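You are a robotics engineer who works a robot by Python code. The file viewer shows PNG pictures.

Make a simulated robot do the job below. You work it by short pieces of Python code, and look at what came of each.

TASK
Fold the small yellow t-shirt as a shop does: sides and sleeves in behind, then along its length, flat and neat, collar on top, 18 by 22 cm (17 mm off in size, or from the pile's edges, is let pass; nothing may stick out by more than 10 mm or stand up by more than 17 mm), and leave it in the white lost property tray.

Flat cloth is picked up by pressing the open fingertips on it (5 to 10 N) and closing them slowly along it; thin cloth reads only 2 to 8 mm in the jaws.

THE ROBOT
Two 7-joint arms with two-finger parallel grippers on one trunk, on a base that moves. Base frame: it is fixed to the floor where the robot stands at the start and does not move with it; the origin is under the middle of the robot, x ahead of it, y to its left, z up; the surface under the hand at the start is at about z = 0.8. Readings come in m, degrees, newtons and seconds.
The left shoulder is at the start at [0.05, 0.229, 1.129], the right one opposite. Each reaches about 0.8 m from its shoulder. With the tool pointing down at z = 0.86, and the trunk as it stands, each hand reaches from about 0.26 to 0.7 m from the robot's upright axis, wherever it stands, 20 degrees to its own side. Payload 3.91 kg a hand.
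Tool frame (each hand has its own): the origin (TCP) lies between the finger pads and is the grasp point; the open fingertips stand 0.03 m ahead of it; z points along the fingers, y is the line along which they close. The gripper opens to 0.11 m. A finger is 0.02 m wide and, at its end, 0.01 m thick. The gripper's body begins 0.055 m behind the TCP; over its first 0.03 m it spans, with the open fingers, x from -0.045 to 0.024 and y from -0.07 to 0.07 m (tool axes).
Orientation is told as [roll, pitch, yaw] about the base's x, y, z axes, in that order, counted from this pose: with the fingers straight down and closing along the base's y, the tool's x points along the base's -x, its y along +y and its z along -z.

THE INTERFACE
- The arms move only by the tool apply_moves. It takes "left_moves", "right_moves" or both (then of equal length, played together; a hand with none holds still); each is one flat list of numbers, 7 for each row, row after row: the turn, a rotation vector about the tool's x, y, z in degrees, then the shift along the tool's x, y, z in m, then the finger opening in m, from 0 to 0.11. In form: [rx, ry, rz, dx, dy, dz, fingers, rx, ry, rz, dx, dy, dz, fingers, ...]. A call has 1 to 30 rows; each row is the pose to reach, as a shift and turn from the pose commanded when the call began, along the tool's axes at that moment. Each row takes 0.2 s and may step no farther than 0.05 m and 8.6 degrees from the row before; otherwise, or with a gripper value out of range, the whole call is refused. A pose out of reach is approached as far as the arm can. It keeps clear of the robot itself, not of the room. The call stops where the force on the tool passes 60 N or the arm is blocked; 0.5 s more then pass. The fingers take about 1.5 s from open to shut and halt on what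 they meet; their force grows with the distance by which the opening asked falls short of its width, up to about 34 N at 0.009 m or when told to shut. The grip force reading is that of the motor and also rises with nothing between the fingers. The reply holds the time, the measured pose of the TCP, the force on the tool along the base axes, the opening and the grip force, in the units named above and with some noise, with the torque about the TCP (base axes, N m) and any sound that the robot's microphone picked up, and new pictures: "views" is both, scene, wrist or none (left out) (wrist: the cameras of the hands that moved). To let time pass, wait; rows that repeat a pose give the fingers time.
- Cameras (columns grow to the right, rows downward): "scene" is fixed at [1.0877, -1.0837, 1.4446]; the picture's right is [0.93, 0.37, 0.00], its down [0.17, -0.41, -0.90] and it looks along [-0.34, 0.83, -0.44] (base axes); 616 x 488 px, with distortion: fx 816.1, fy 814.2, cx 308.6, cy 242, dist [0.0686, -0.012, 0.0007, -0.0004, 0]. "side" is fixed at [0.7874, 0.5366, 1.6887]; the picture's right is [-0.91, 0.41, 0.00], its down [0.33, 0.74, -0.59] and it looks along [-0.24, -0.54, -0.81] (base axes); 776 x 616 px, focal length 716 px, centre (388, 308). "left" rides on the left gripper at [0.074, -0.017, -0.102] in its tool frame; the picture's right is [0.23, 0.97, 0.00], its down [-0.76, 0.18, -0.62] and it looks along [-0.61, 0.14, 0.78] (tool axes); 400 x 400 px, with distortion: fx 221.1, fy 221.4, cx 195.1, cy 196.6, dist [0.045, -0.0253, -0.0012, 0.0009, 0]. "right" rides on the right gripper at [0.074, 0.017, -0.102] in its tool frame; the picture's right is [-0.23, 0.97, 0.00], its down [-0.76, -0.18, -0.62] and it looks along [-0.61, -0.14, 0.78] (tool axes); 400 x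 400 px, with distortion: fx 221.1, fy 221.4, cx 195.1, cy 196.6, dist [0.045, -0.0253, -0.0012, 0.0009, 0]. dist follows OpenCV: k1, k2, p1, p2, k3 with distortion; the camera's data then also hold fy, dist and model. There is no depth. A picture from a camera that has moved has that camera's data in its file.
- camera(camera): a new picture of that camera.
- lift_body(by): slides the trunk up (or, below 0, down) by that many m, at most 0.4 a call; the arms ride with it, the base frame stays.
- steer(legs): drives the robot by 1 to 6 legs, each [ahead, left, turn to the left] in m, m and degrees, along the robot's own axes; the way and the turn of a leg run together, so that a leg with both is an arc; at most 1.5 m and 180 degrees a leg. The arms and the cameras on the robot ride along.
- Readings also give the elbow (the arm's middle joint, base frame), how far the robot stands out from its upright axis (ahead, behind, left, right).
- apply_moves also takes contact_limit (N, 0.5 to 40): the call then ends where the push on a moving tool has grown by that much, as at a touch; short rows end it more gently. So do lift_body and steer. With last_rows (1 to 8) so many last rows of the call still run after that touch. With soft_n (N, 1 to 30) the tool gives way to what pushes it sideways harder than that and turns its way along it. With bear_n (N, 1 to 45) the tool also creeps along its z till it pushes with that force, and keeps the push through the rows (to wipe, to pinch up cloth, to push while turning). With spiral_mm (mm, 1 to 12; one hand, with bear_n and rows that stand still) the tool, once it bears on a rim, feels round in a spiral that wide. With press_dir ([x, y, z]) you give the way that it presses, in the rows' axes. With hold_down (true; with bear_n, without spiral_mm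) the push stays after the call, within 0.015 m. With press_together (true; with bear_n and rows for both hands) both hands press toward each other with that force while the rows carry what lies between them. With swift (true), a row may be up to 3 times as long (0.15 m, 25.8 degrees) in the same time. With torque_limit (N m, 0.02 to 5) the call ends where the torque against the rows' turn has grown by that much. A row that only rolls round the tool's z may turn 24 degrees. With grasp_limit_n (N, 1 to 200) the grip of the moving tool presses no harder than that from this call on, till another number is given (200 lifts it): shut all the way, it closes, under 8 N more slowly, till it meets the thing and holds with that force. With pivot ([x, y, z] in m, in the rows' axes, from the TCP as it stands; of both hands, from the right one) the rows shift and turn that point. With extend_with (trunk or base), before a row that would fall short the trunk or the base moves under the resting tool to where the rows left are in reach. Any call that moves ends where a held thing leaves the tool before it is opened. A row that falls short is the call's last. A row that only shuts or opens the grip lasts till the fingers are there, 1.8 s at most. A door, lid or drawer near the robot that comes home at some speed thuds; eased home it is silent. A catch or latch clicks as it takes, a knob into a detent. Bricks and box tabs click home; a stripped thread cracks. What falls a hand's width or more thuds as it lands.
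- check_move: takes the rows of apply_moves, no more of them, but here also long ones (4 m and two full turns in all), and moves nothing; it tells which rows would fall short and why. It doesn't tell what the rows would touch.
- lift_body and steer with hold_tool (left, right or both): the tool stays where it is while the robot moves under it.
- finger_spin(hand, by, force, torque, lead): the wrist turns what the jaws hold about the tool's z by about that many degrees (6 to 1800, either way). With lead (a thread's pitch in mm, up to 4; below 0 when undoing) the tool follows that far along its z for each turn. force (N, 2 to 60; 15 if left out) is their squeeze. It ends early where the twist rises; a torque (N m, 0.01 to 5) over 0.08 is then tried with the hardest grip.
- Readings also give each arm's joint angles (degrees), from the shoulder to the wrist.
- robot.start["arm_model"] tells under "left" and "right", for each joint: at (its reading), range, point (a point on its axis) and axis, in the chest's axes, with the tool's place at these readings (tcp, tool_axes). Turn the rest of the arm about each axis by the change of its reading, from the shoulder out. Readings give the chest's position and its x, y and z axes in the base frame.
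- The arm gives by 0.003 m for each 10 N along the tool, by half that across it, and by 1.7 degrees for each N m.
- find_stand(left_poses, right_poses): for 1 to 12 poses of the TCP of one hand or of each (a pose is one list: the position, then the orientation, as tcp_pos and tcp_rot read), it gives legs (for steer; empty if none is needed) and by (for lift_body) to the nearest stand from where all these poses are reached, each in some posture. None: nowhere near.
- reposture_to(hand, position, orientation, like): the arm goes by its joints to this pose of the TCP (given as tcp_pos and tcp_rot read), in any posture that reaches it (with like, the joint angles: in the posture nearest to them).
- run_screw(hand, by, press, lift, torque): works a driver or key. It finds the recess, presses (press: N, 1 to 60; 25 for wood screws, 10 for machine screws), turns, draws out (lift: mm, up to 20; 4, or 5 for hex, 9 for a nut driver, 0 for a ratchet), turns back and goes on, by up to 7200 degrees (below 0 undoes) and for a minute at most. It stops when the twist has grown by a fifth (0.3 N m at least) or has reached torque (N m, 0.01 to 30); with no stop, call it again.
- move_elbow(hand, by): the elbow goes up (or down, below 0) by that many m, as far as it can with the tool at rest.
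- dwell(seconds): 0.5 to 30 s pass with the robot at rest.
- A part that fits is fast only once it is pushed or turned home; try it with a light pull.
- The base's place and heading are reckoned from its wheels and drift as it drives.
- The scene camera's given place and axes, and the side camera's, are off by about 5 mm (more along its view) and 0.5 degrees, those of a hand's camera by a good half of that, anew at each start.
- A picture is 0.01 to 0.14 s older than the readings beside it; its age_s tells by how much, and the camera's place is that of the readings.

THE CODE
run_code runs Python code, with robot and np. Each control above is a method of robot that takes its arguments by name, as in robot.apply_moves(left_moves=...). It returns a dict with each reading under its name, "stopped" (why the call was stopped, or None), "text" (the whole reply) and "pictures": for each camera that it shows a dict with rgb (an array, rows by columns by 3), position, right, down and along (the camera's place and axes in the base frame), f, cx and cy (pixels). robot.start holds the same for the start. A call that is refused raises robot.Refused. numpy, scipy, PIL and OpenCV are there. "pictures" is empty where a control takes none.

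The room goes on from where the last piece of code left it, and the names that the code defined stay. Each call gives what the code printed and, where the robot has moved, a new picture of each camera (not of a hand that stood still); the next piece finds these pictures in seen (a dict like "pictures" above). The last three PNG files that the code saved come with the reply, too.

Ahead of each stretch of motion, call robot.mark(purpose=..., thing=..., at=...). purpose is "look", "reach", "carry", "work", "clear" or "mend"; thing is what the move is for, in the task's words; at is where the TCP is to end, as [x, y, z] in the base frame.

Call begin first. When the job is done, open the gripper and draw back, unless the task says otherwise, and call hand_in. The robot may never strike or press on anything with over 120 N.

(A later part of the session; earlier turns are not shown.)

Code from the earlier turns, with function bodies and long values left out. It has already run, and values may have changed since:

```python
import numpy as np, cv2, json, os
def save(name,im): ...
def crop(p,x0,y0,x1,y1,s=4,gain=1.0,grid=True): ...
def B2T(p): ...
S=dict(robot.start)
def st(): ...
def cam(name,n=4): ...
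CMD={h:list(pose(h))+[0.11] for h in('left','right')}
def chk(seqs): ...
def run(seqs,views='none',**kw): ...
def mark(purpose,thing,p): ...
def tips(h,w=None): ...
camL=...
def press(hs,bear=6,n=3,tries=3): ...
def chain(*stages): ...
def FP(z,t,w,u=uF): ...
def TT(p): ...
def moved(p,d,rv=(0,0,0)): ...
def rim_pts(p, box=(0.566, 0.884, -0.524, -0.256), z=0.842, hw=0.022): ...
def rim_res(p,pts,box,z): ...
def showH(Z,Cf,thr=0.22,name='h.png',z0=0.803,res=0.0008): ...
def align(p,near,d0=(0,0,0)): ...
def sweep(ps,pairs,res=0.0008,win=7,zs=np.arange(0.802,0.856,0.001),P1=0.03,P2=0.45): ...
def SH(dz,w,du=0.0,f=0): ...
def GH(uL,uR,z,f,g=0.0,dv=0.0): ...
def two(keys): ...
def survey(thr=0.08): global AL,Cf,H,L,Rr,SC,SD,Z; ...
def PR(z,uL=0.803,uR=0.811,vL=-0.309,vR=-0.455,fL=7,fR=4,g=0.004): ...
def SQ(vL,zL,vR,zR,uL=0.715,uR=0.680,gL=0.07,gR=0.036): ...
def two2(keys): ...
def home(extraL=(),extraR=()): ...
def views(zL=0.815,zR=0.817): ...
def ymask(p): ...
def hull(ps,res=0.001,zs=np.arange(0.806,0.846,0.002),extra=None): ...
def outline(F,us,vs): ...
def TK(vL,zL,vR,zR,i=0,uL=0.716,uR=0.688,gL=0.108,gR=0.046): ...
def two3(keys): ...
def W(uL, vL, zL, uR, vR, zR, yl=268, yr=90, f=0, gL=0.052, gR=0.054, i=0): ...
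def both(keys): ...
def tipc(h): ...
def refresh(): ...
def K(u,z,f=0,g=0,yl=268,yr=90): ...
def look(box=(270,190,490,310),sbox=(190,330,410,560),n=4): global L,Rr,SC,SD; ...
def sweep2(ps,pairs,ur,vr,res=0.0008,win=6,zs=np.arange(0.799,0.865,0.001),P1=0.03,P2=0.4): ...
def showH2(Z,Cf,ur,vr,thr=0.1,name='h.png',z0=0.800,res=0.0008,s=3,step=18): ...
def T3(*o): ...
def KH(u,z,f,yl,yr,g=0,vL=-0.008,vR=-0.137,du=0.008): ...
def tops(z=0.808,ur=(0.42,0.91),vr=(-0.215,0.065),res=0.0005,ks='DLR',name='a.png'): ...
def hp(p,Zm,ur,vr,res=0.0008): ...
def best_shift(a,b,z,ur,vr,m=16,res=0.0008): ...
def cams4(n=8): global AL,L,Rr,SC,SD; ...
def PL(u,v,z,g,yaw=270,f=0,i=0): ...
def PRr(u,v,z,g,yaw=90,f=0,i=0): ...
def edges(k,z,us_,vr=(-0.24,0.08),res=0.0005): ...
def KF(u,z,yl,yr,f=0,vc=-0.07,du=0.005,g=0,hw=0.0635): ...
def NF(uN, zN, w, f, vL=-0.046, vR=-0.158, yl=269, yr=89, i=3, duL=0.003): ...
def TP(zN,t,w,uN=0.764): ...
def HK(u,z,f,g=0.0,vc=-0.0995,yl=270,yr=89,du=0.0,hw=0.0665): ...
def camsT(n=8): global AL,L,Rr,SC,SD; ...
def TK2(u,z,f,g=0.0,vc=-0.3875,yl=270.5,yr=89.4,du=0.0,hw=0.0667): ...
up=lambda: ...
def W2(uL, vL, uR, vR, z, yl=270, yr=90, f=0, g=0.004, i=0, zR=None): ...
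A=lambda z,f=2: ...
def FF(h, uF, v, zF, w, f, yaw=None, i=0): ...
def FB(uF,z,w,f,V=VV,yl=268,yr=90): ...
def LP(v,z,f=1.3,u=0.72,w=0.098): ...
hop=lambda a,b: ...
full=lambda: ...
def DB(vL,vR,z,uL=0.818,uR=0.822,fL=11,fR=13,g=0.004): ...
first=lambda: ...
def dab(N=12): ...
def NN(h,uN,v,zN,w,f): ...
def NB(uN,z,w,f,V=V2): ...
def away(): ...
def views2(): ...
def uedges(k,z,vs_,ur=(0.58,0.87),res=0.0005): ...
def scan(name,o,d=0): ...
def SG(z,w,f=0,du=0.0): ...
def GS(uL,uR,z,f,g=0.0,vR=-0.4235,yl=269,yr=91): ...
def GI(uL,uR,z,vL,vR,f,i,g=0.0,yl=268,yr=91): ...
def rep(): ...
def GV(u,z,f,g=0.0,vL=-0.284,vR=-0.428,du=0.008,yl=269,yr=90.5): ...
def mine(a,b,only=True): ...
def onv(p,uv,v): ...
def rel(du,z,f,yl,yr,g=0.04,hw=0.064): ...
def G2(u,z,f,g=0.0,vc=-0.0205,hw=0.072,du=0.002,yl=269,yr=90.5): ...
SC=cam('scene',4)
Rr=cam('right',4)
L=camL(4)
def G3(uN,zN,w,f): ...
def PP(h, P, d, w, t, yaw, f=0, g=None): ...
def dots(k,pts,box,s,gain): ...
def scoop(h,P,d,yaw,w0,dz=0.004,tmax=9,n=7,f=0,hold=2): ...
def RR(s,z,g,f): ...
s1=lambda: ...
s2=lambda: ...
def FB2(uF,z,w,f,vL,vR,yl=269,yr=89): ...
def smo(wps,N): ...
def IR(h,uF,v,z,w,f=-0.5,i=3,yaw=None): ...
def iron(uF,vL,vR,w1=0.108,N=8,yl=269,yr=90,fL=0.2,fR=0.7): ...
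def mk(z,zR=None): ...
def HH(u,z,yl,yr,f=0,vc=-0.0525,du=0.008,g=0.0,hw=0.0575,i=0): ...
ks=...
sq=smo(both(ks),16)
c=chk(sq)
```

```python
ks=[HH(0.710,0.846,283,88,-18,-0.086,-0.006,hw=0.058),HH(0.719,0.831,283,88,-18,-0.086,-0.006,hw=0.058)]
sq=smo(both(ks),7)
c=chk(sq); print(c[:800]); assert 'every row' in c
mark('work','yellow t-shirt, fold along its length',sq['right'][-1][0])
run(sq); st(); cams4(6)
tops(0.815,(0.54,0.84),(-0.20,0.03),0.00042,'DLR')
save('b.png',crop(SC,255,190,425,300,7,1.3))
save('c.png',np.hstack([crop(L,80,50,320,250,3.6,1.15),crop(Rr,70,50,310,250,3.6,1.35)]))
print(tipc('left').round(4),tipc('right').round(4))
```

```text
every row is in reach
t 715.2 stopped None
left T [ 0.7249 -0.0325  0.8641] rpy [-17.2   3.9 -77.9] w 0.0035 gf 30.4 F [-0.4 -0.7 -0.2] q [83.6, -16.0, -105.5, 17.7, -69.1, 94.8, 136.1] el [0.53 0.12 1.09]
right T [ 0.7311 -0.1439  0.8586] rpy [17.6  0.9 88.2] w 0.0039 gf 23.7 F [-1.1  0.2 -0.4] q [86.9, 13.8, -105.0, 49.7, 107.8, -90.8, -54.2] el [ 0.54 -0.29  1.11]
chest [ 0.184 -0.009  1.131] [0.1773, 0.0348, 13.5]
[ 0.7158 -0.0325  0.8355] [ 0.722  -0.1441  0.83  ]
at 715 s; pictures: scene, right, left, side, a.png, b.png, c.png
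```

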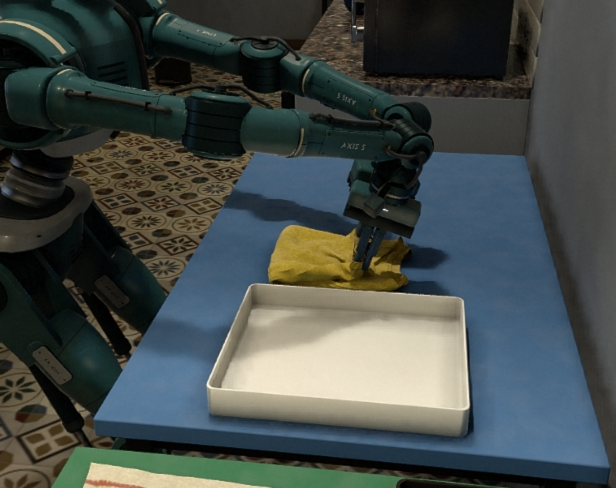

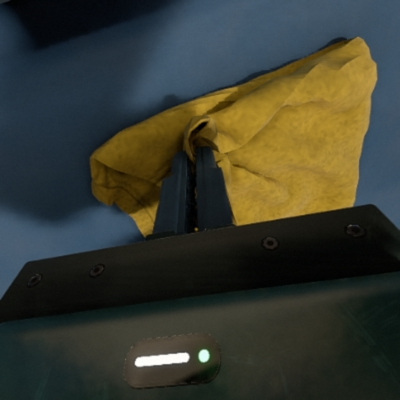

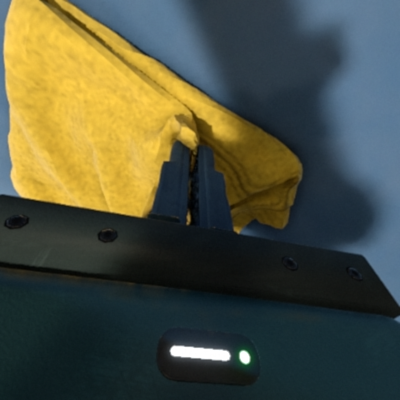

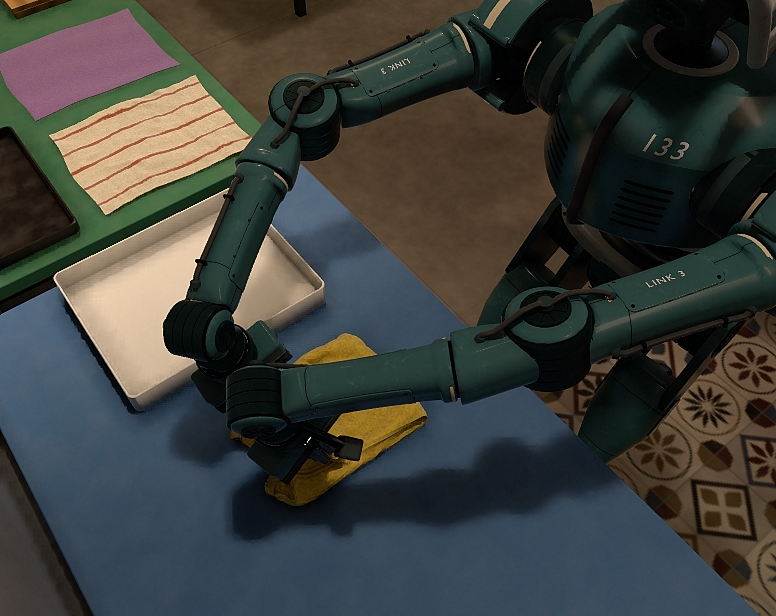

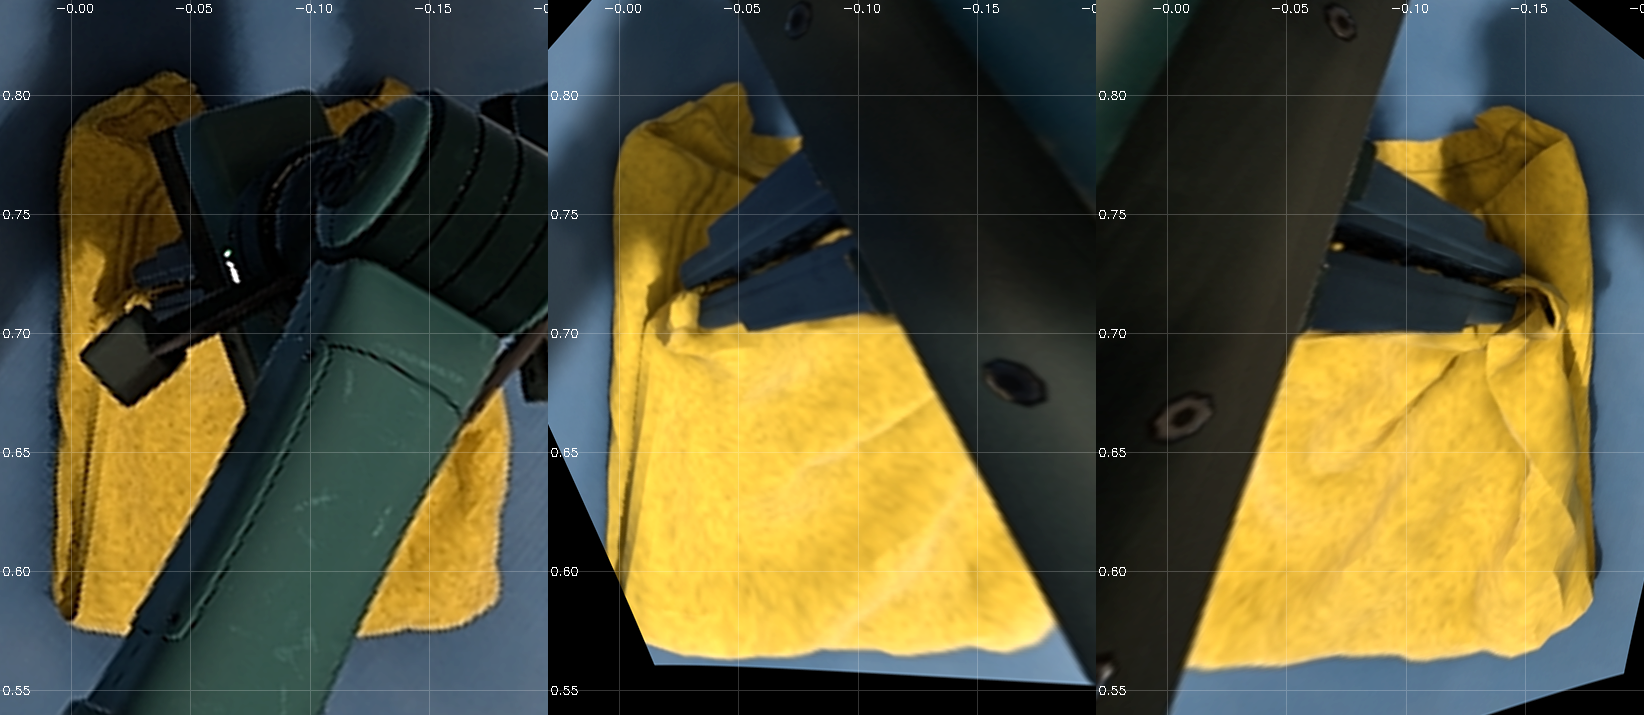

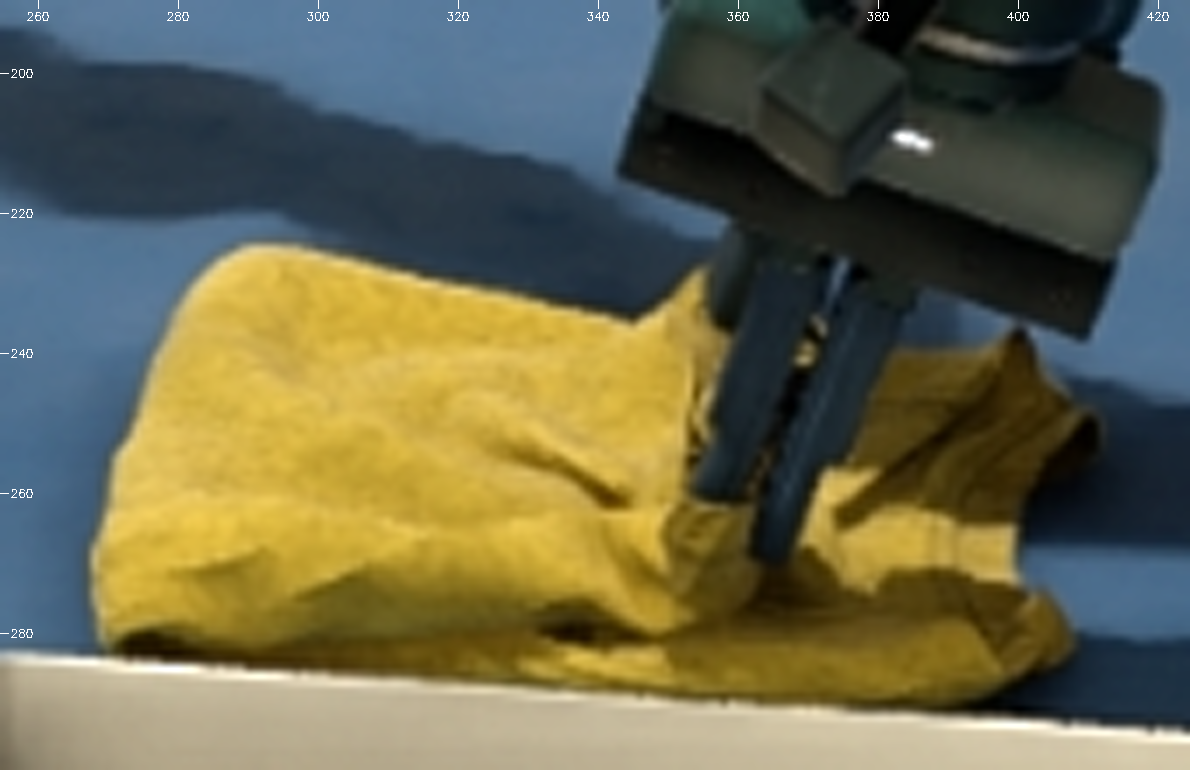

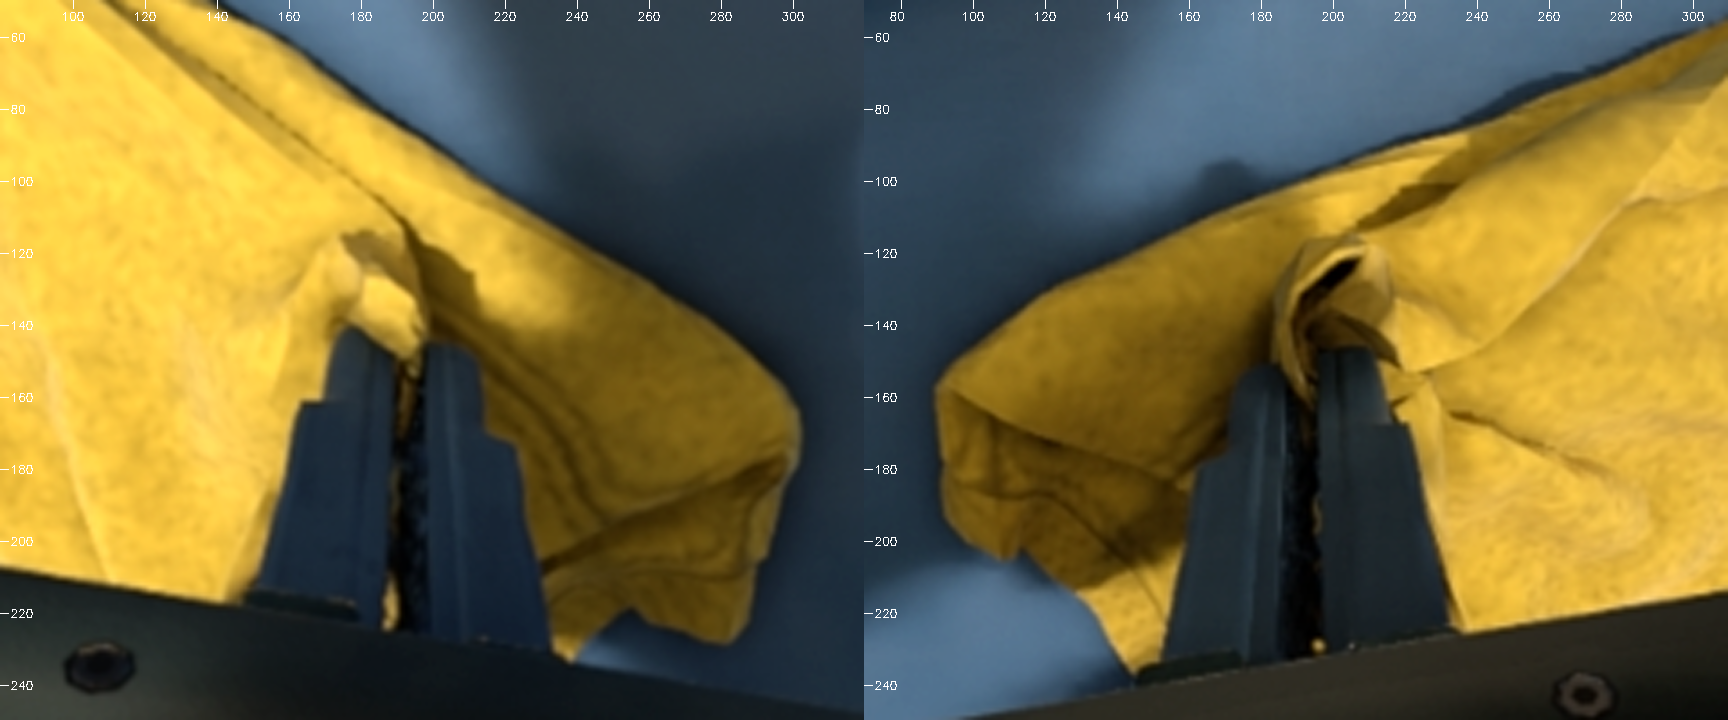

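```python
def N2(uN,zN,w,f,yl): return NF(uN,zN,w,f,-0.028,-0.144,yl,88.5,0,-0.004)
ks=[N2(0.720,0.829,0.010,-14,282),N2(0.722,0.827,0.022,-10,280),N2(0.726,0.824,0.030,-6,278),N2(0.732,0.821,0.032,-2,276),N2(0.739,0.820,0.032,2,274),N2(0.746,0.820,0.032,5,273),N2(0.753,0.820,0.032,7,272),N2(0.758,0.822,0.032,8,271)]
sq=chain(lambda:both(ks),lambda:smo(both([NF(0.759,0.845,0.036,8,-0.026,-0.146,270,89,0,0),NF(0.738,0.885,0.06,5,-0.021,-0.152,270,89,0,0)]),7))
c=chk(sq); print(c[:800]); assert 'every row' in c
mark('clear','hem of the yellow t-shirt',sq['right'][-1][0])
run(sq); st(); cams4(8)
tops(0.82,(0.55,0.84),(-0.20,0.03),0.00042,'DLR')
save('b.png',crop(SC,255,190,425,300,7,1.3))
save('c.png',np.hstack([crop(L,60,50,300,250,3.6,1.15),crop(Rr,90,50,330,250,3.6,1.35)]))
```

```text
every row is in reach
t 718.7 stopped None
left T [ 0.7652 -0.0252  0.9222] rpy [  5.3  -0.3 -90.2] w 0.0605 gf 0.0 F [-0.2 -0.8 -0.3] q [96.3, -1.6, -108.3, 50.9, -77.3, 76.3, 140.9] el [0.54 0.19 1.16]
right T [ 0.7647 -0.1516  0.9171] rpy [-5.3  0.3 88.9] w 0.0608 gf 0.0 F [-1.   0.1 -0.5] q [97.4, 23.2, -107.7, 70.3, 97.4, -75.0, -43.4] el [ 0.52 -0.34  1.16]
chest [ 0.184 -0.009  1.131] [0.1773, 0.0348, 13.5]
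at 719 s; pictures: scene, right, left, side, a.png, b.png, c.png
```

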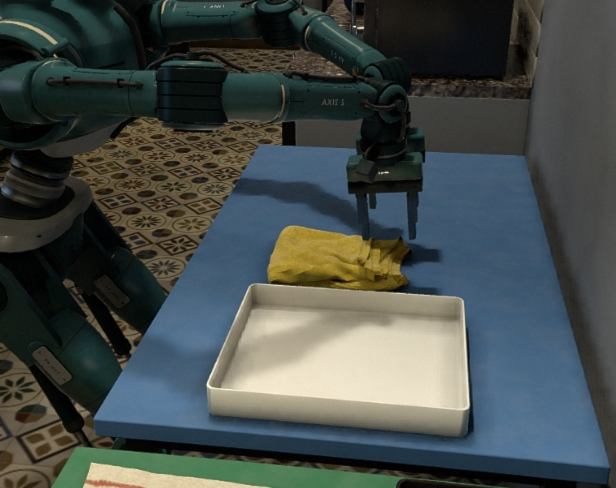

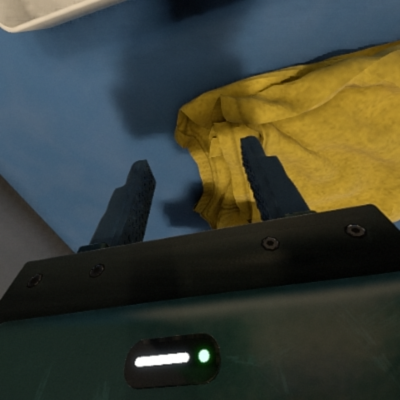

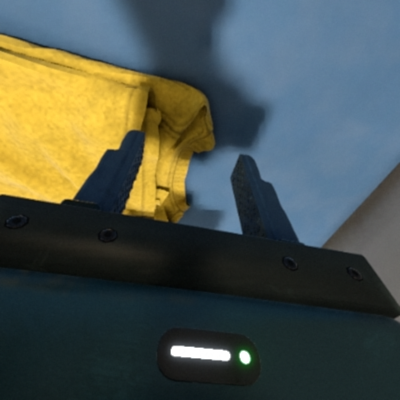

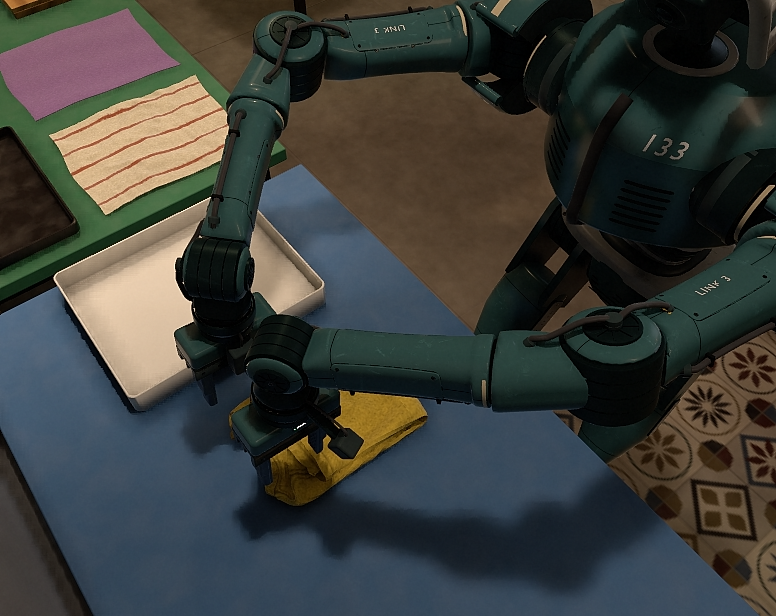

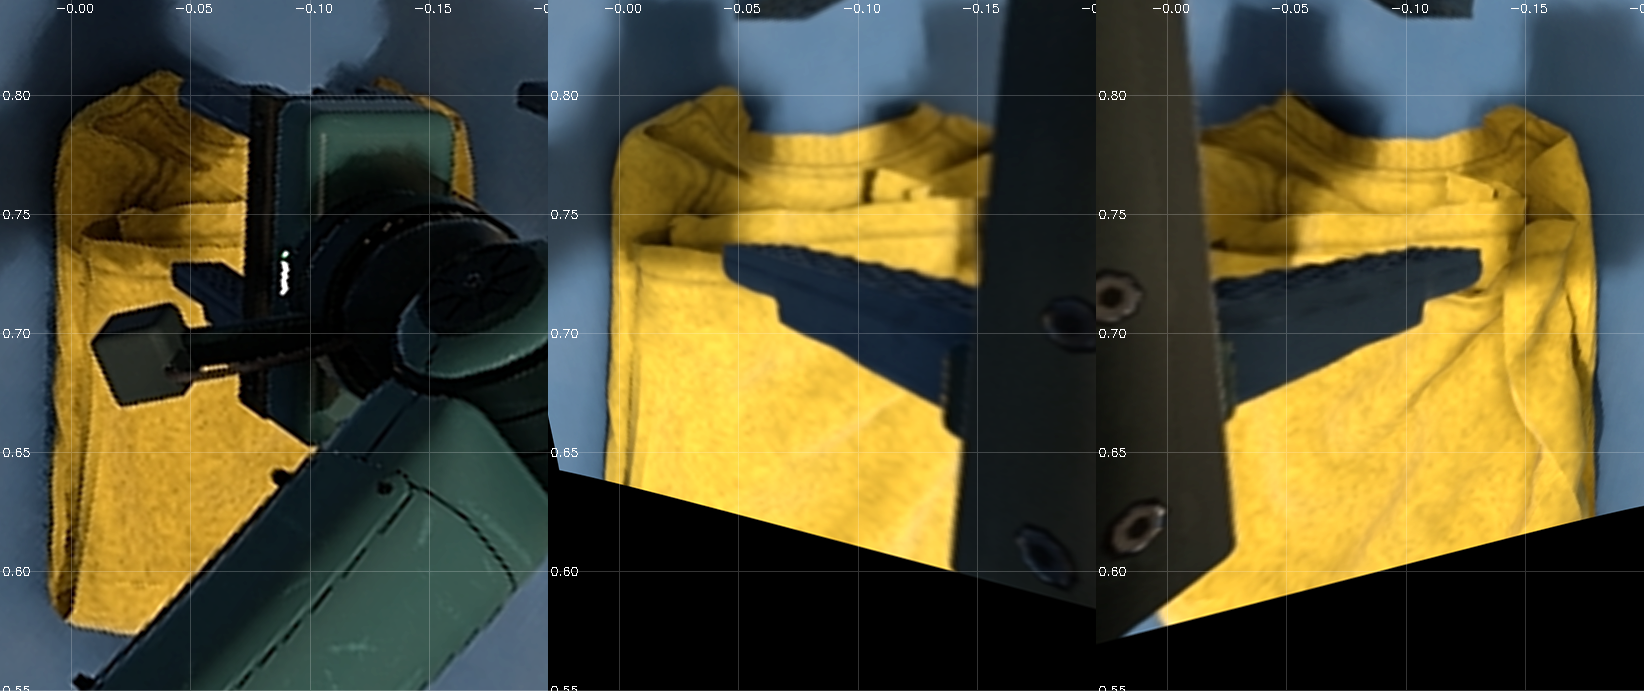

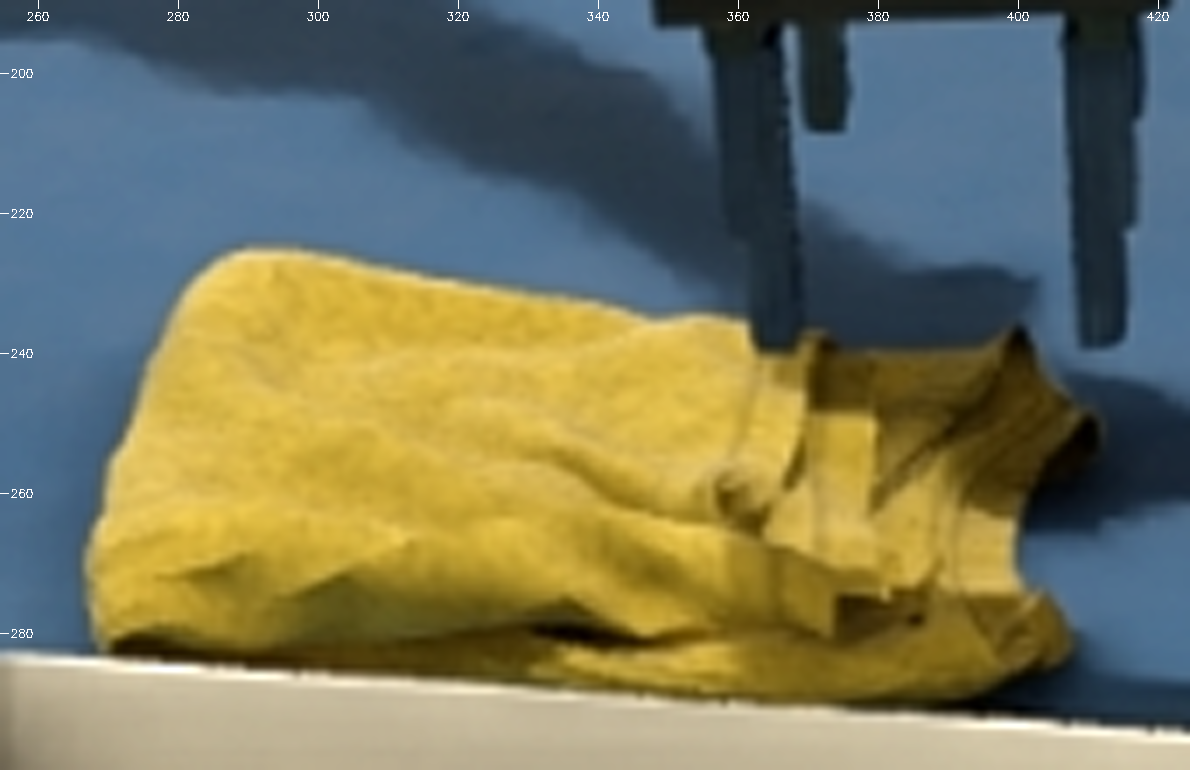

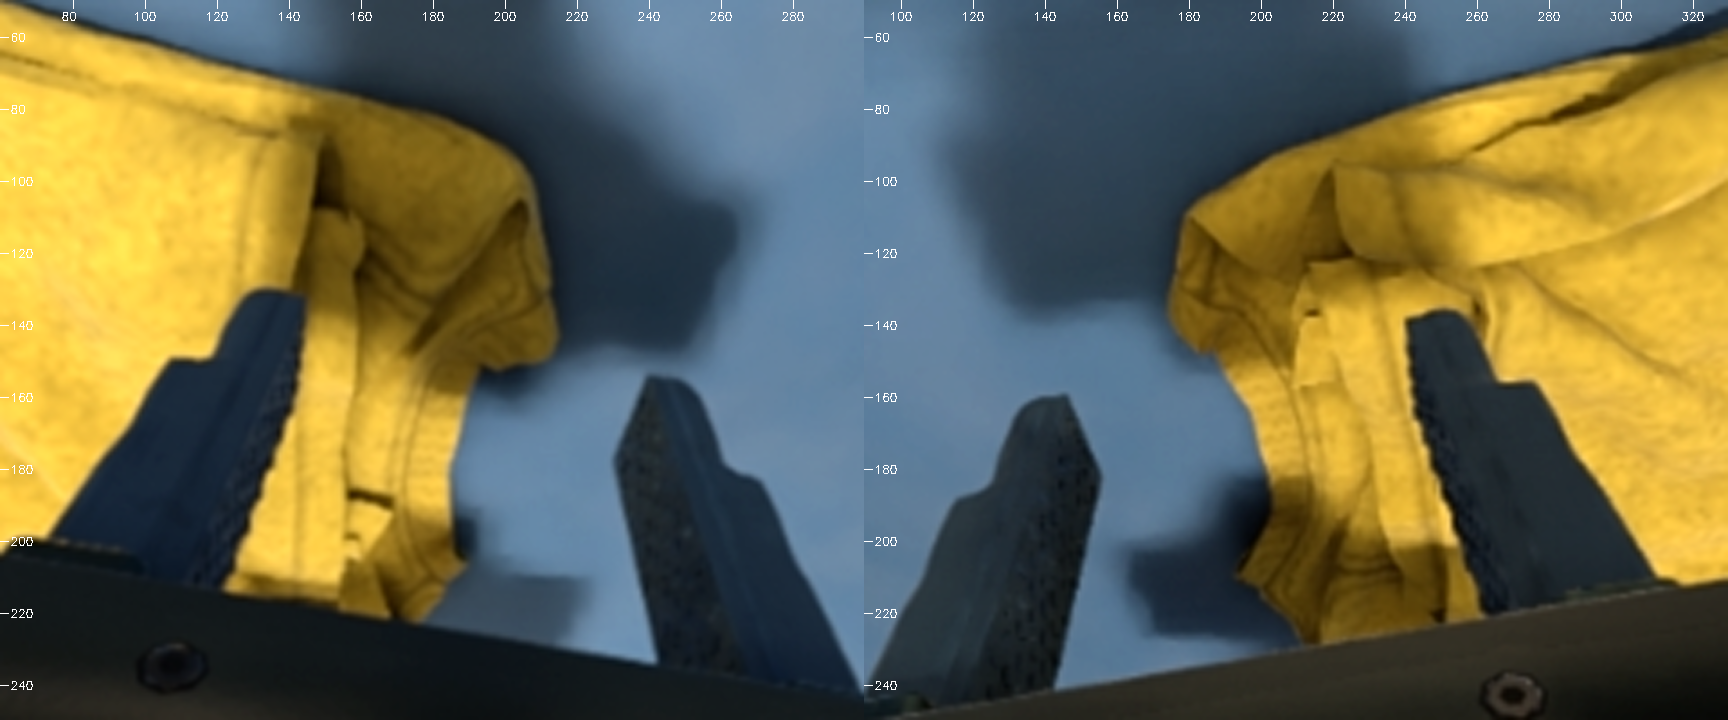

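```python
cams4(16)
save('a.png',crop(SC,335,228,415,290,14,1.3))
save('b.png',np.hstack([crop(L,100,70,220,230,5.5,1.1),crop(Rr,170,80,300,240,5.5,1.35)]))
```

```text
at 719 s; pictures: a.png, b.png
```

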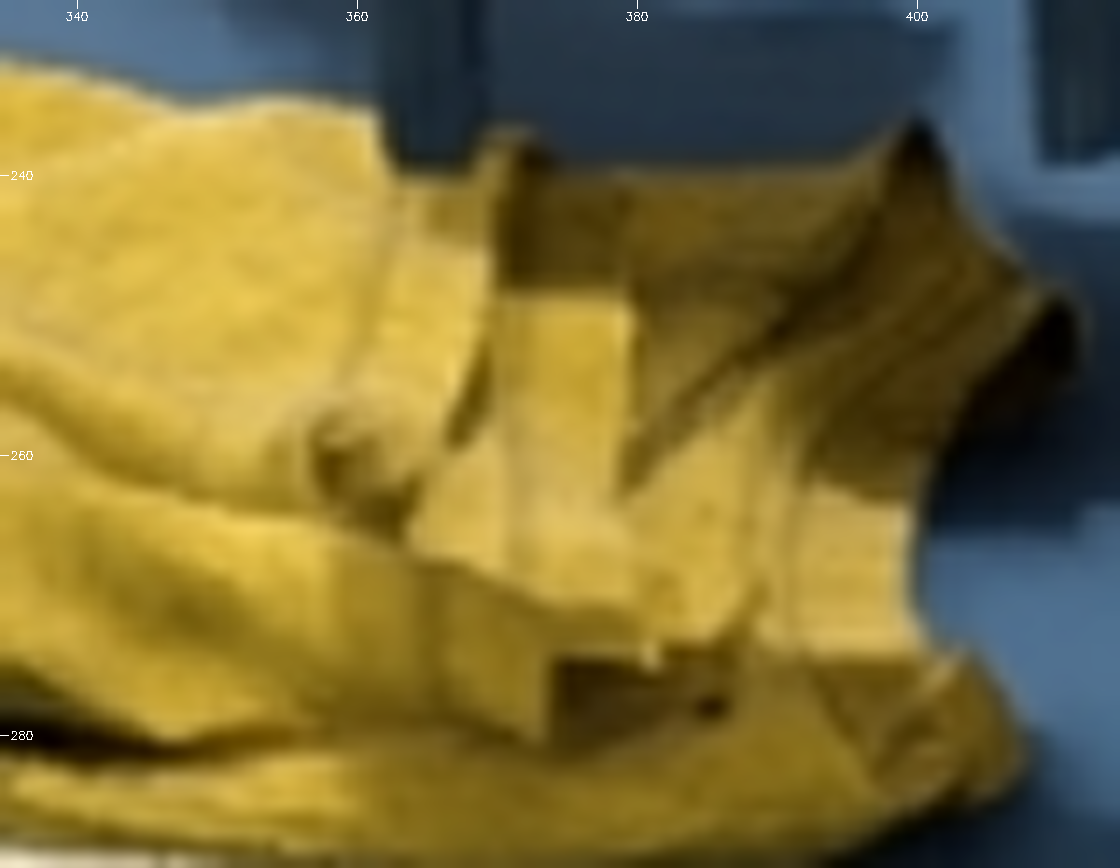

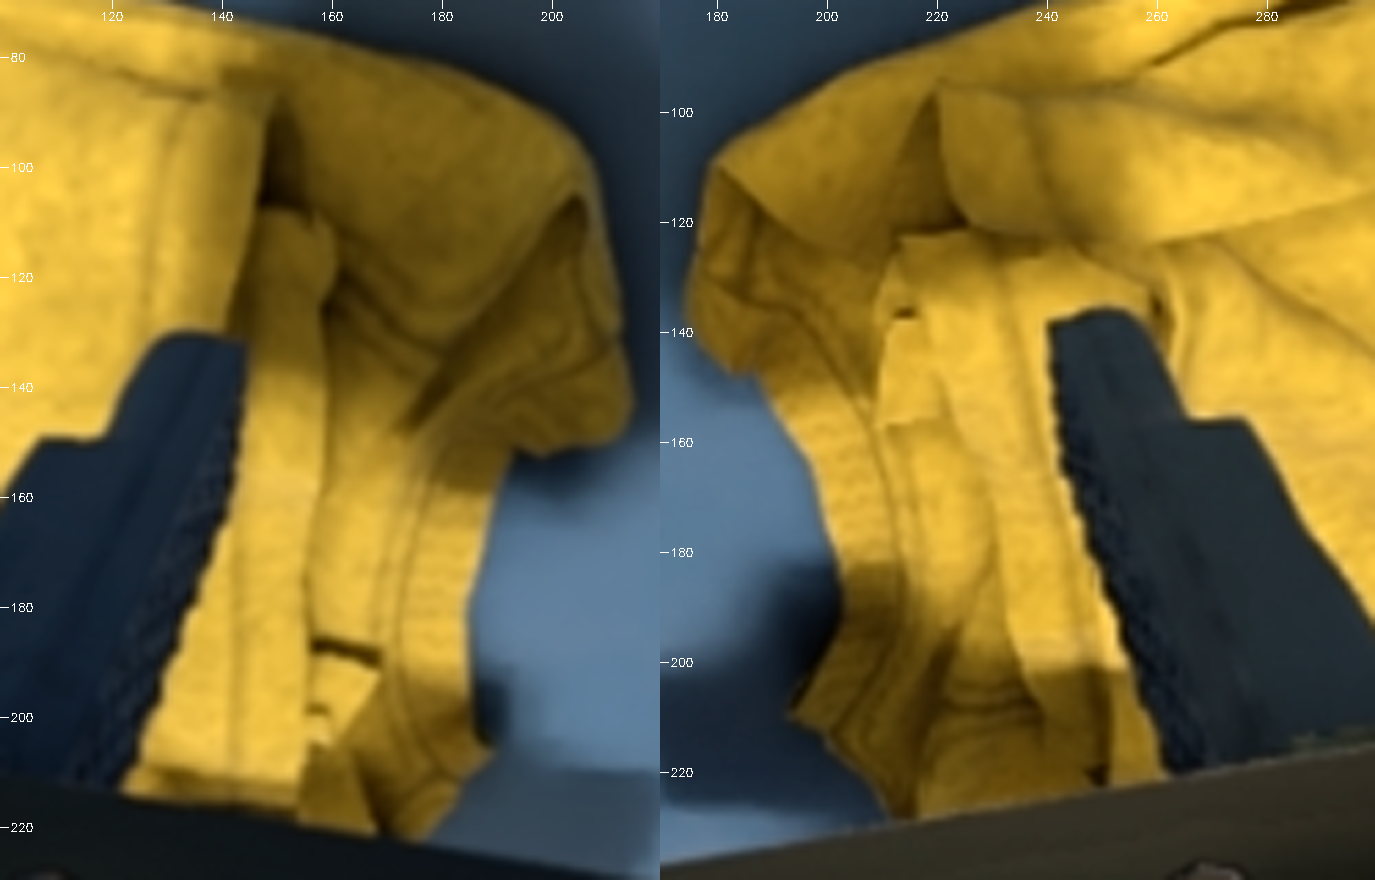

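```python
UN=0.725; VL=-0.022; VR_=-0.152
def TP(zN,t,w,uN=None): return NF(UN if uN is None else uN,zN,w,-t,VL,VR_,270,89,0,0.0)
w0=0.087
sq=smo(both([TP(0.85,1,w0,0.727),TP(0.815,4.5,w0)]),9)
full={h:sq[h]+[TP(0.808,4.5+6*min(1,k/5),w0*(1-k/8))[j] for k in range(0,9)] for j,h in enumerate(('left','right'))}
c=chk(full); print(c); assert 'every row' in c,c
mark('reach','open end of the folded yellow t-shirt',sq['right'][-1][0])
run(sq); press(['left','right'],6,3); st(); cams4(6)
print(tips('left').round(4)); print(tips('right').round(4)); print({h:B2T(S[h+'_torque']).round(3) for h in CMD})
save('b.png',crop(SC,320,215,440,300,9,1.3))
save('c.png',np.hstack([crop(L,70,70,310,240,3.6,1.4),crop(Rr,80,70,320,240,3.6,1.6)]))
```

```text
every row is in reach
press {'left': (np.float64(0.8383), array([ 0.5, -0.7,  4.6])), 'right': (np.float64(0.8341), array([-0.3,  0.3,  5.3]))}
t 723.4 stopped None
left T [ 0.769  -0.0262  0.8383] rpy [ -4.4  -0.4 -90.1] w 0.0866 gf 0.1 F [ 0.5 -0.7  4.6] q [81.1, -17.9, -108.0, 11.8, -74.2, 82.3, 119.5] el [0.52 0.11 1.08]
right T [ 0.77   -0.1516  0.8341] rpy [ 4.3  0.  88.9] w 0.0874 gf 0.0 F [-0.3  0.3  5.3] q [86.3, 14.7, -108.0, 50.4, 102.1, -76.7, -55.0] el [ 0.54 -0.3   1.11]
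chest [ 0.183 -0.008  1.133] [0.1773, 0.0348, 13.5]
[[ 0.7236 -0.0363  0.8118]
 [ 0.7236 -0.0163  0.8116]
 [ 0.7136 -0.0363  0.8125]
 [ 0.7136 -0.0163  0.8124]
 [ 0.8099 -0.0365  0.8051]
 [ 0.8099 -0.0165  0.805 ]
 [ 0.8199 -0.0365  0.8044]
 [ 0.8199 -0.0165  0.8042]]
[[ 0.8115 -0.1424  0.8009]
 [ 0.8111 -0.1624  0.8009]
 [ 0.8214 -0.1426  0.8002]
 [ 0.8211 -0.1626  0.8002]
 [ 0.7243 -0.1408  0.8075]
 [ 0.7239 -0.1608  0.8075]
 [ 0.7144 -0.1406  0.8082]
 [ 0.714  -0.1606  0.8082]]
{'left': array([0.062, 0.211, 0.   ]), 'right': array([ 0.033,  0.177, -0.01 ])}
at 724 s; pictures: scene, right, left, side, b.png, c.png
```

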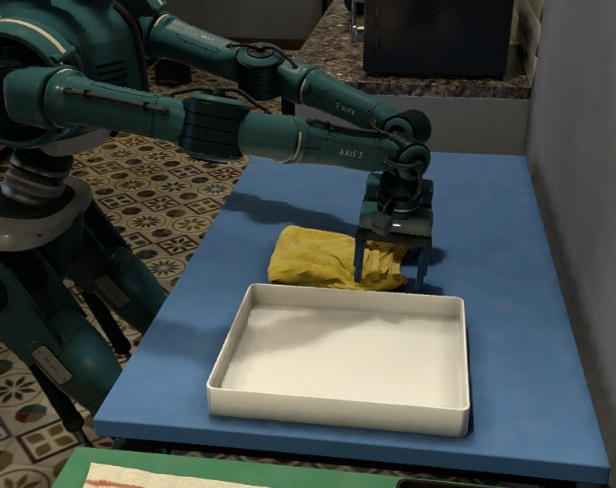

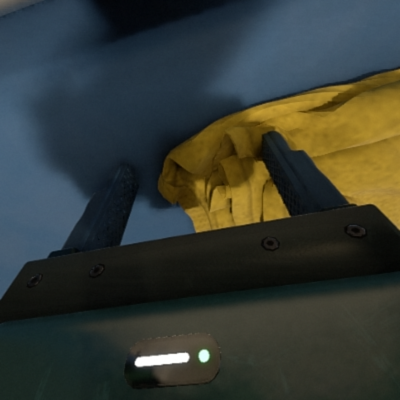

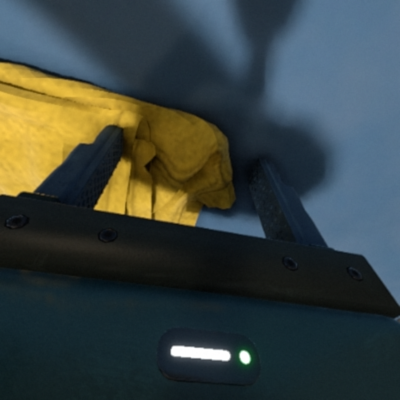

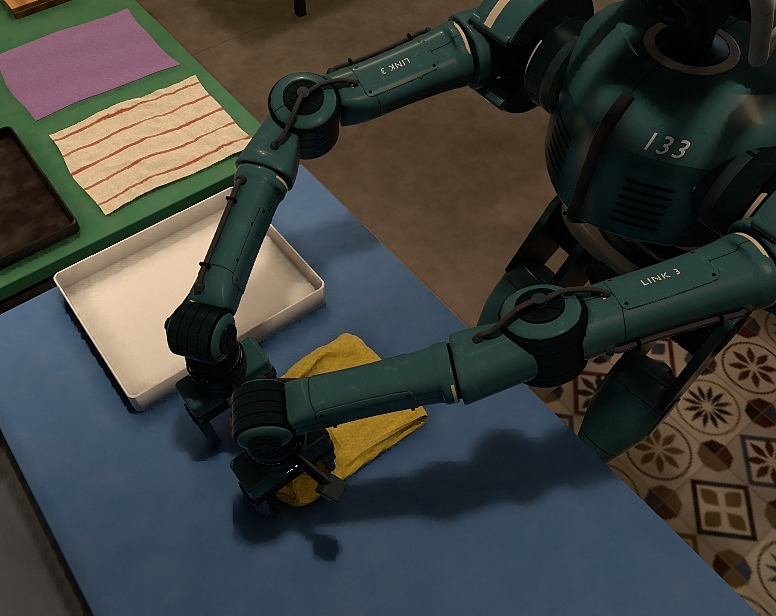

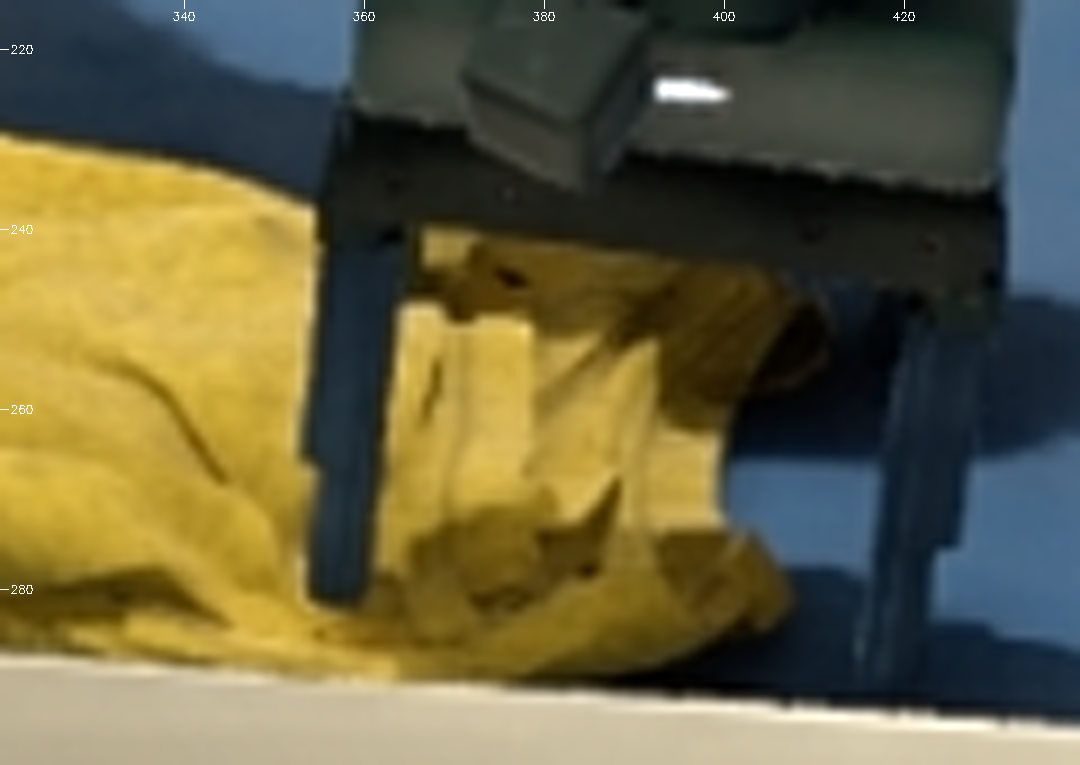

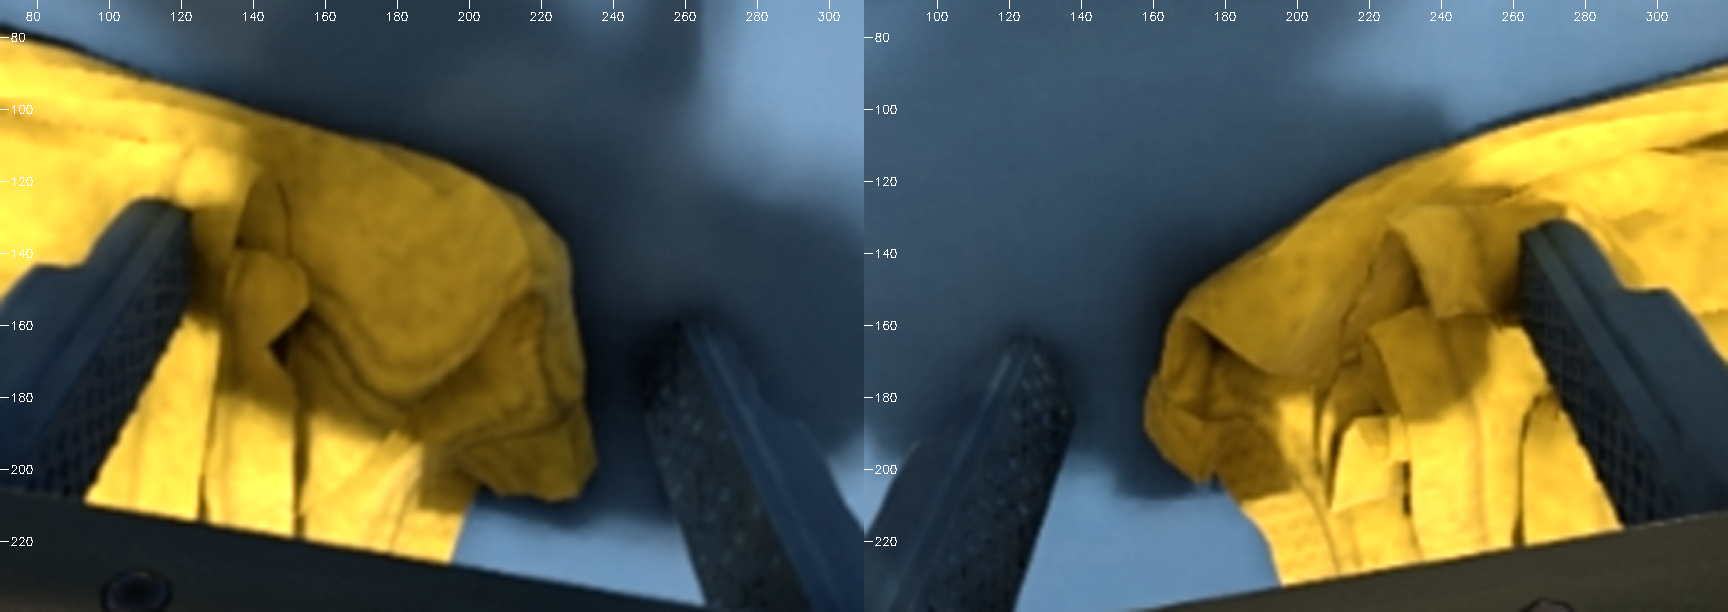

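```python
zL=0.8117-0.0055; zR=0.8075
rows={'left':[],'right':[]}
n=10
for k in list(range(1,n+1))+[n]:
    w=w0*(1-k/n); t=min(10.5,max(4.5,np.degrees(np.arcsin(min(1,0.0068/(w+0.01))))))
    rows['left'].append(TP(zL,t,max(w,0.006))[0][:2]+(w,)); rows['right'].append(TP(zR,t,max(w,0.006))[1][:2]+(w,))
mark('reach','open end of the folded yellow t-shirt',rows['right'][-1][0])
run(rows,bear_n=6); st()
for h in CMD: CMD[h][2]=0.0
R1=cam('right',4); L1=camL(4); C1=cam('scene',4)
print(tipc('left').round(4),tipc('right').round(4))
save('a.png',np.hstack([crop(L1,90,70,290,260,4,1.4),crop(R1,100,70,300,260,4,1.7)]))
save('c.png',crop(C1,280,190,440,300,7,1.3))
```

```text
t 726.2 stopped None
left T [ 0.7354 -0.0262  0.8428] rpy [-10.4   0.  -90. ] w 0.0082 gf 25.4 F [ 1.2 -1.4  6.6] q [84.0, -9.4, -107.0, 31.5, -72.5, 84.6, 129.7] el [0.54 0.15 1.1 ]
right T [ 0.7337 -0.1522  0.8353] rpy [10.3  0.3 89.3] w 0.0074 gf 22.7 F [0.6 0.8 4.1] q [86.5, 18.1, -107.2, 57.9, 103.5, -81.0, -51.8] el [ 0.53 -0.32  1.11]
chest [ 0.184 -0.008  1.133] [0.1773, 0.0348, 13.5]
[ 0.73   -0.0262  0.8133] [ 0.7283 -0.1523  0.8058]
at 726 s; pictures: scene, right, left, side, a.png, c.png
```

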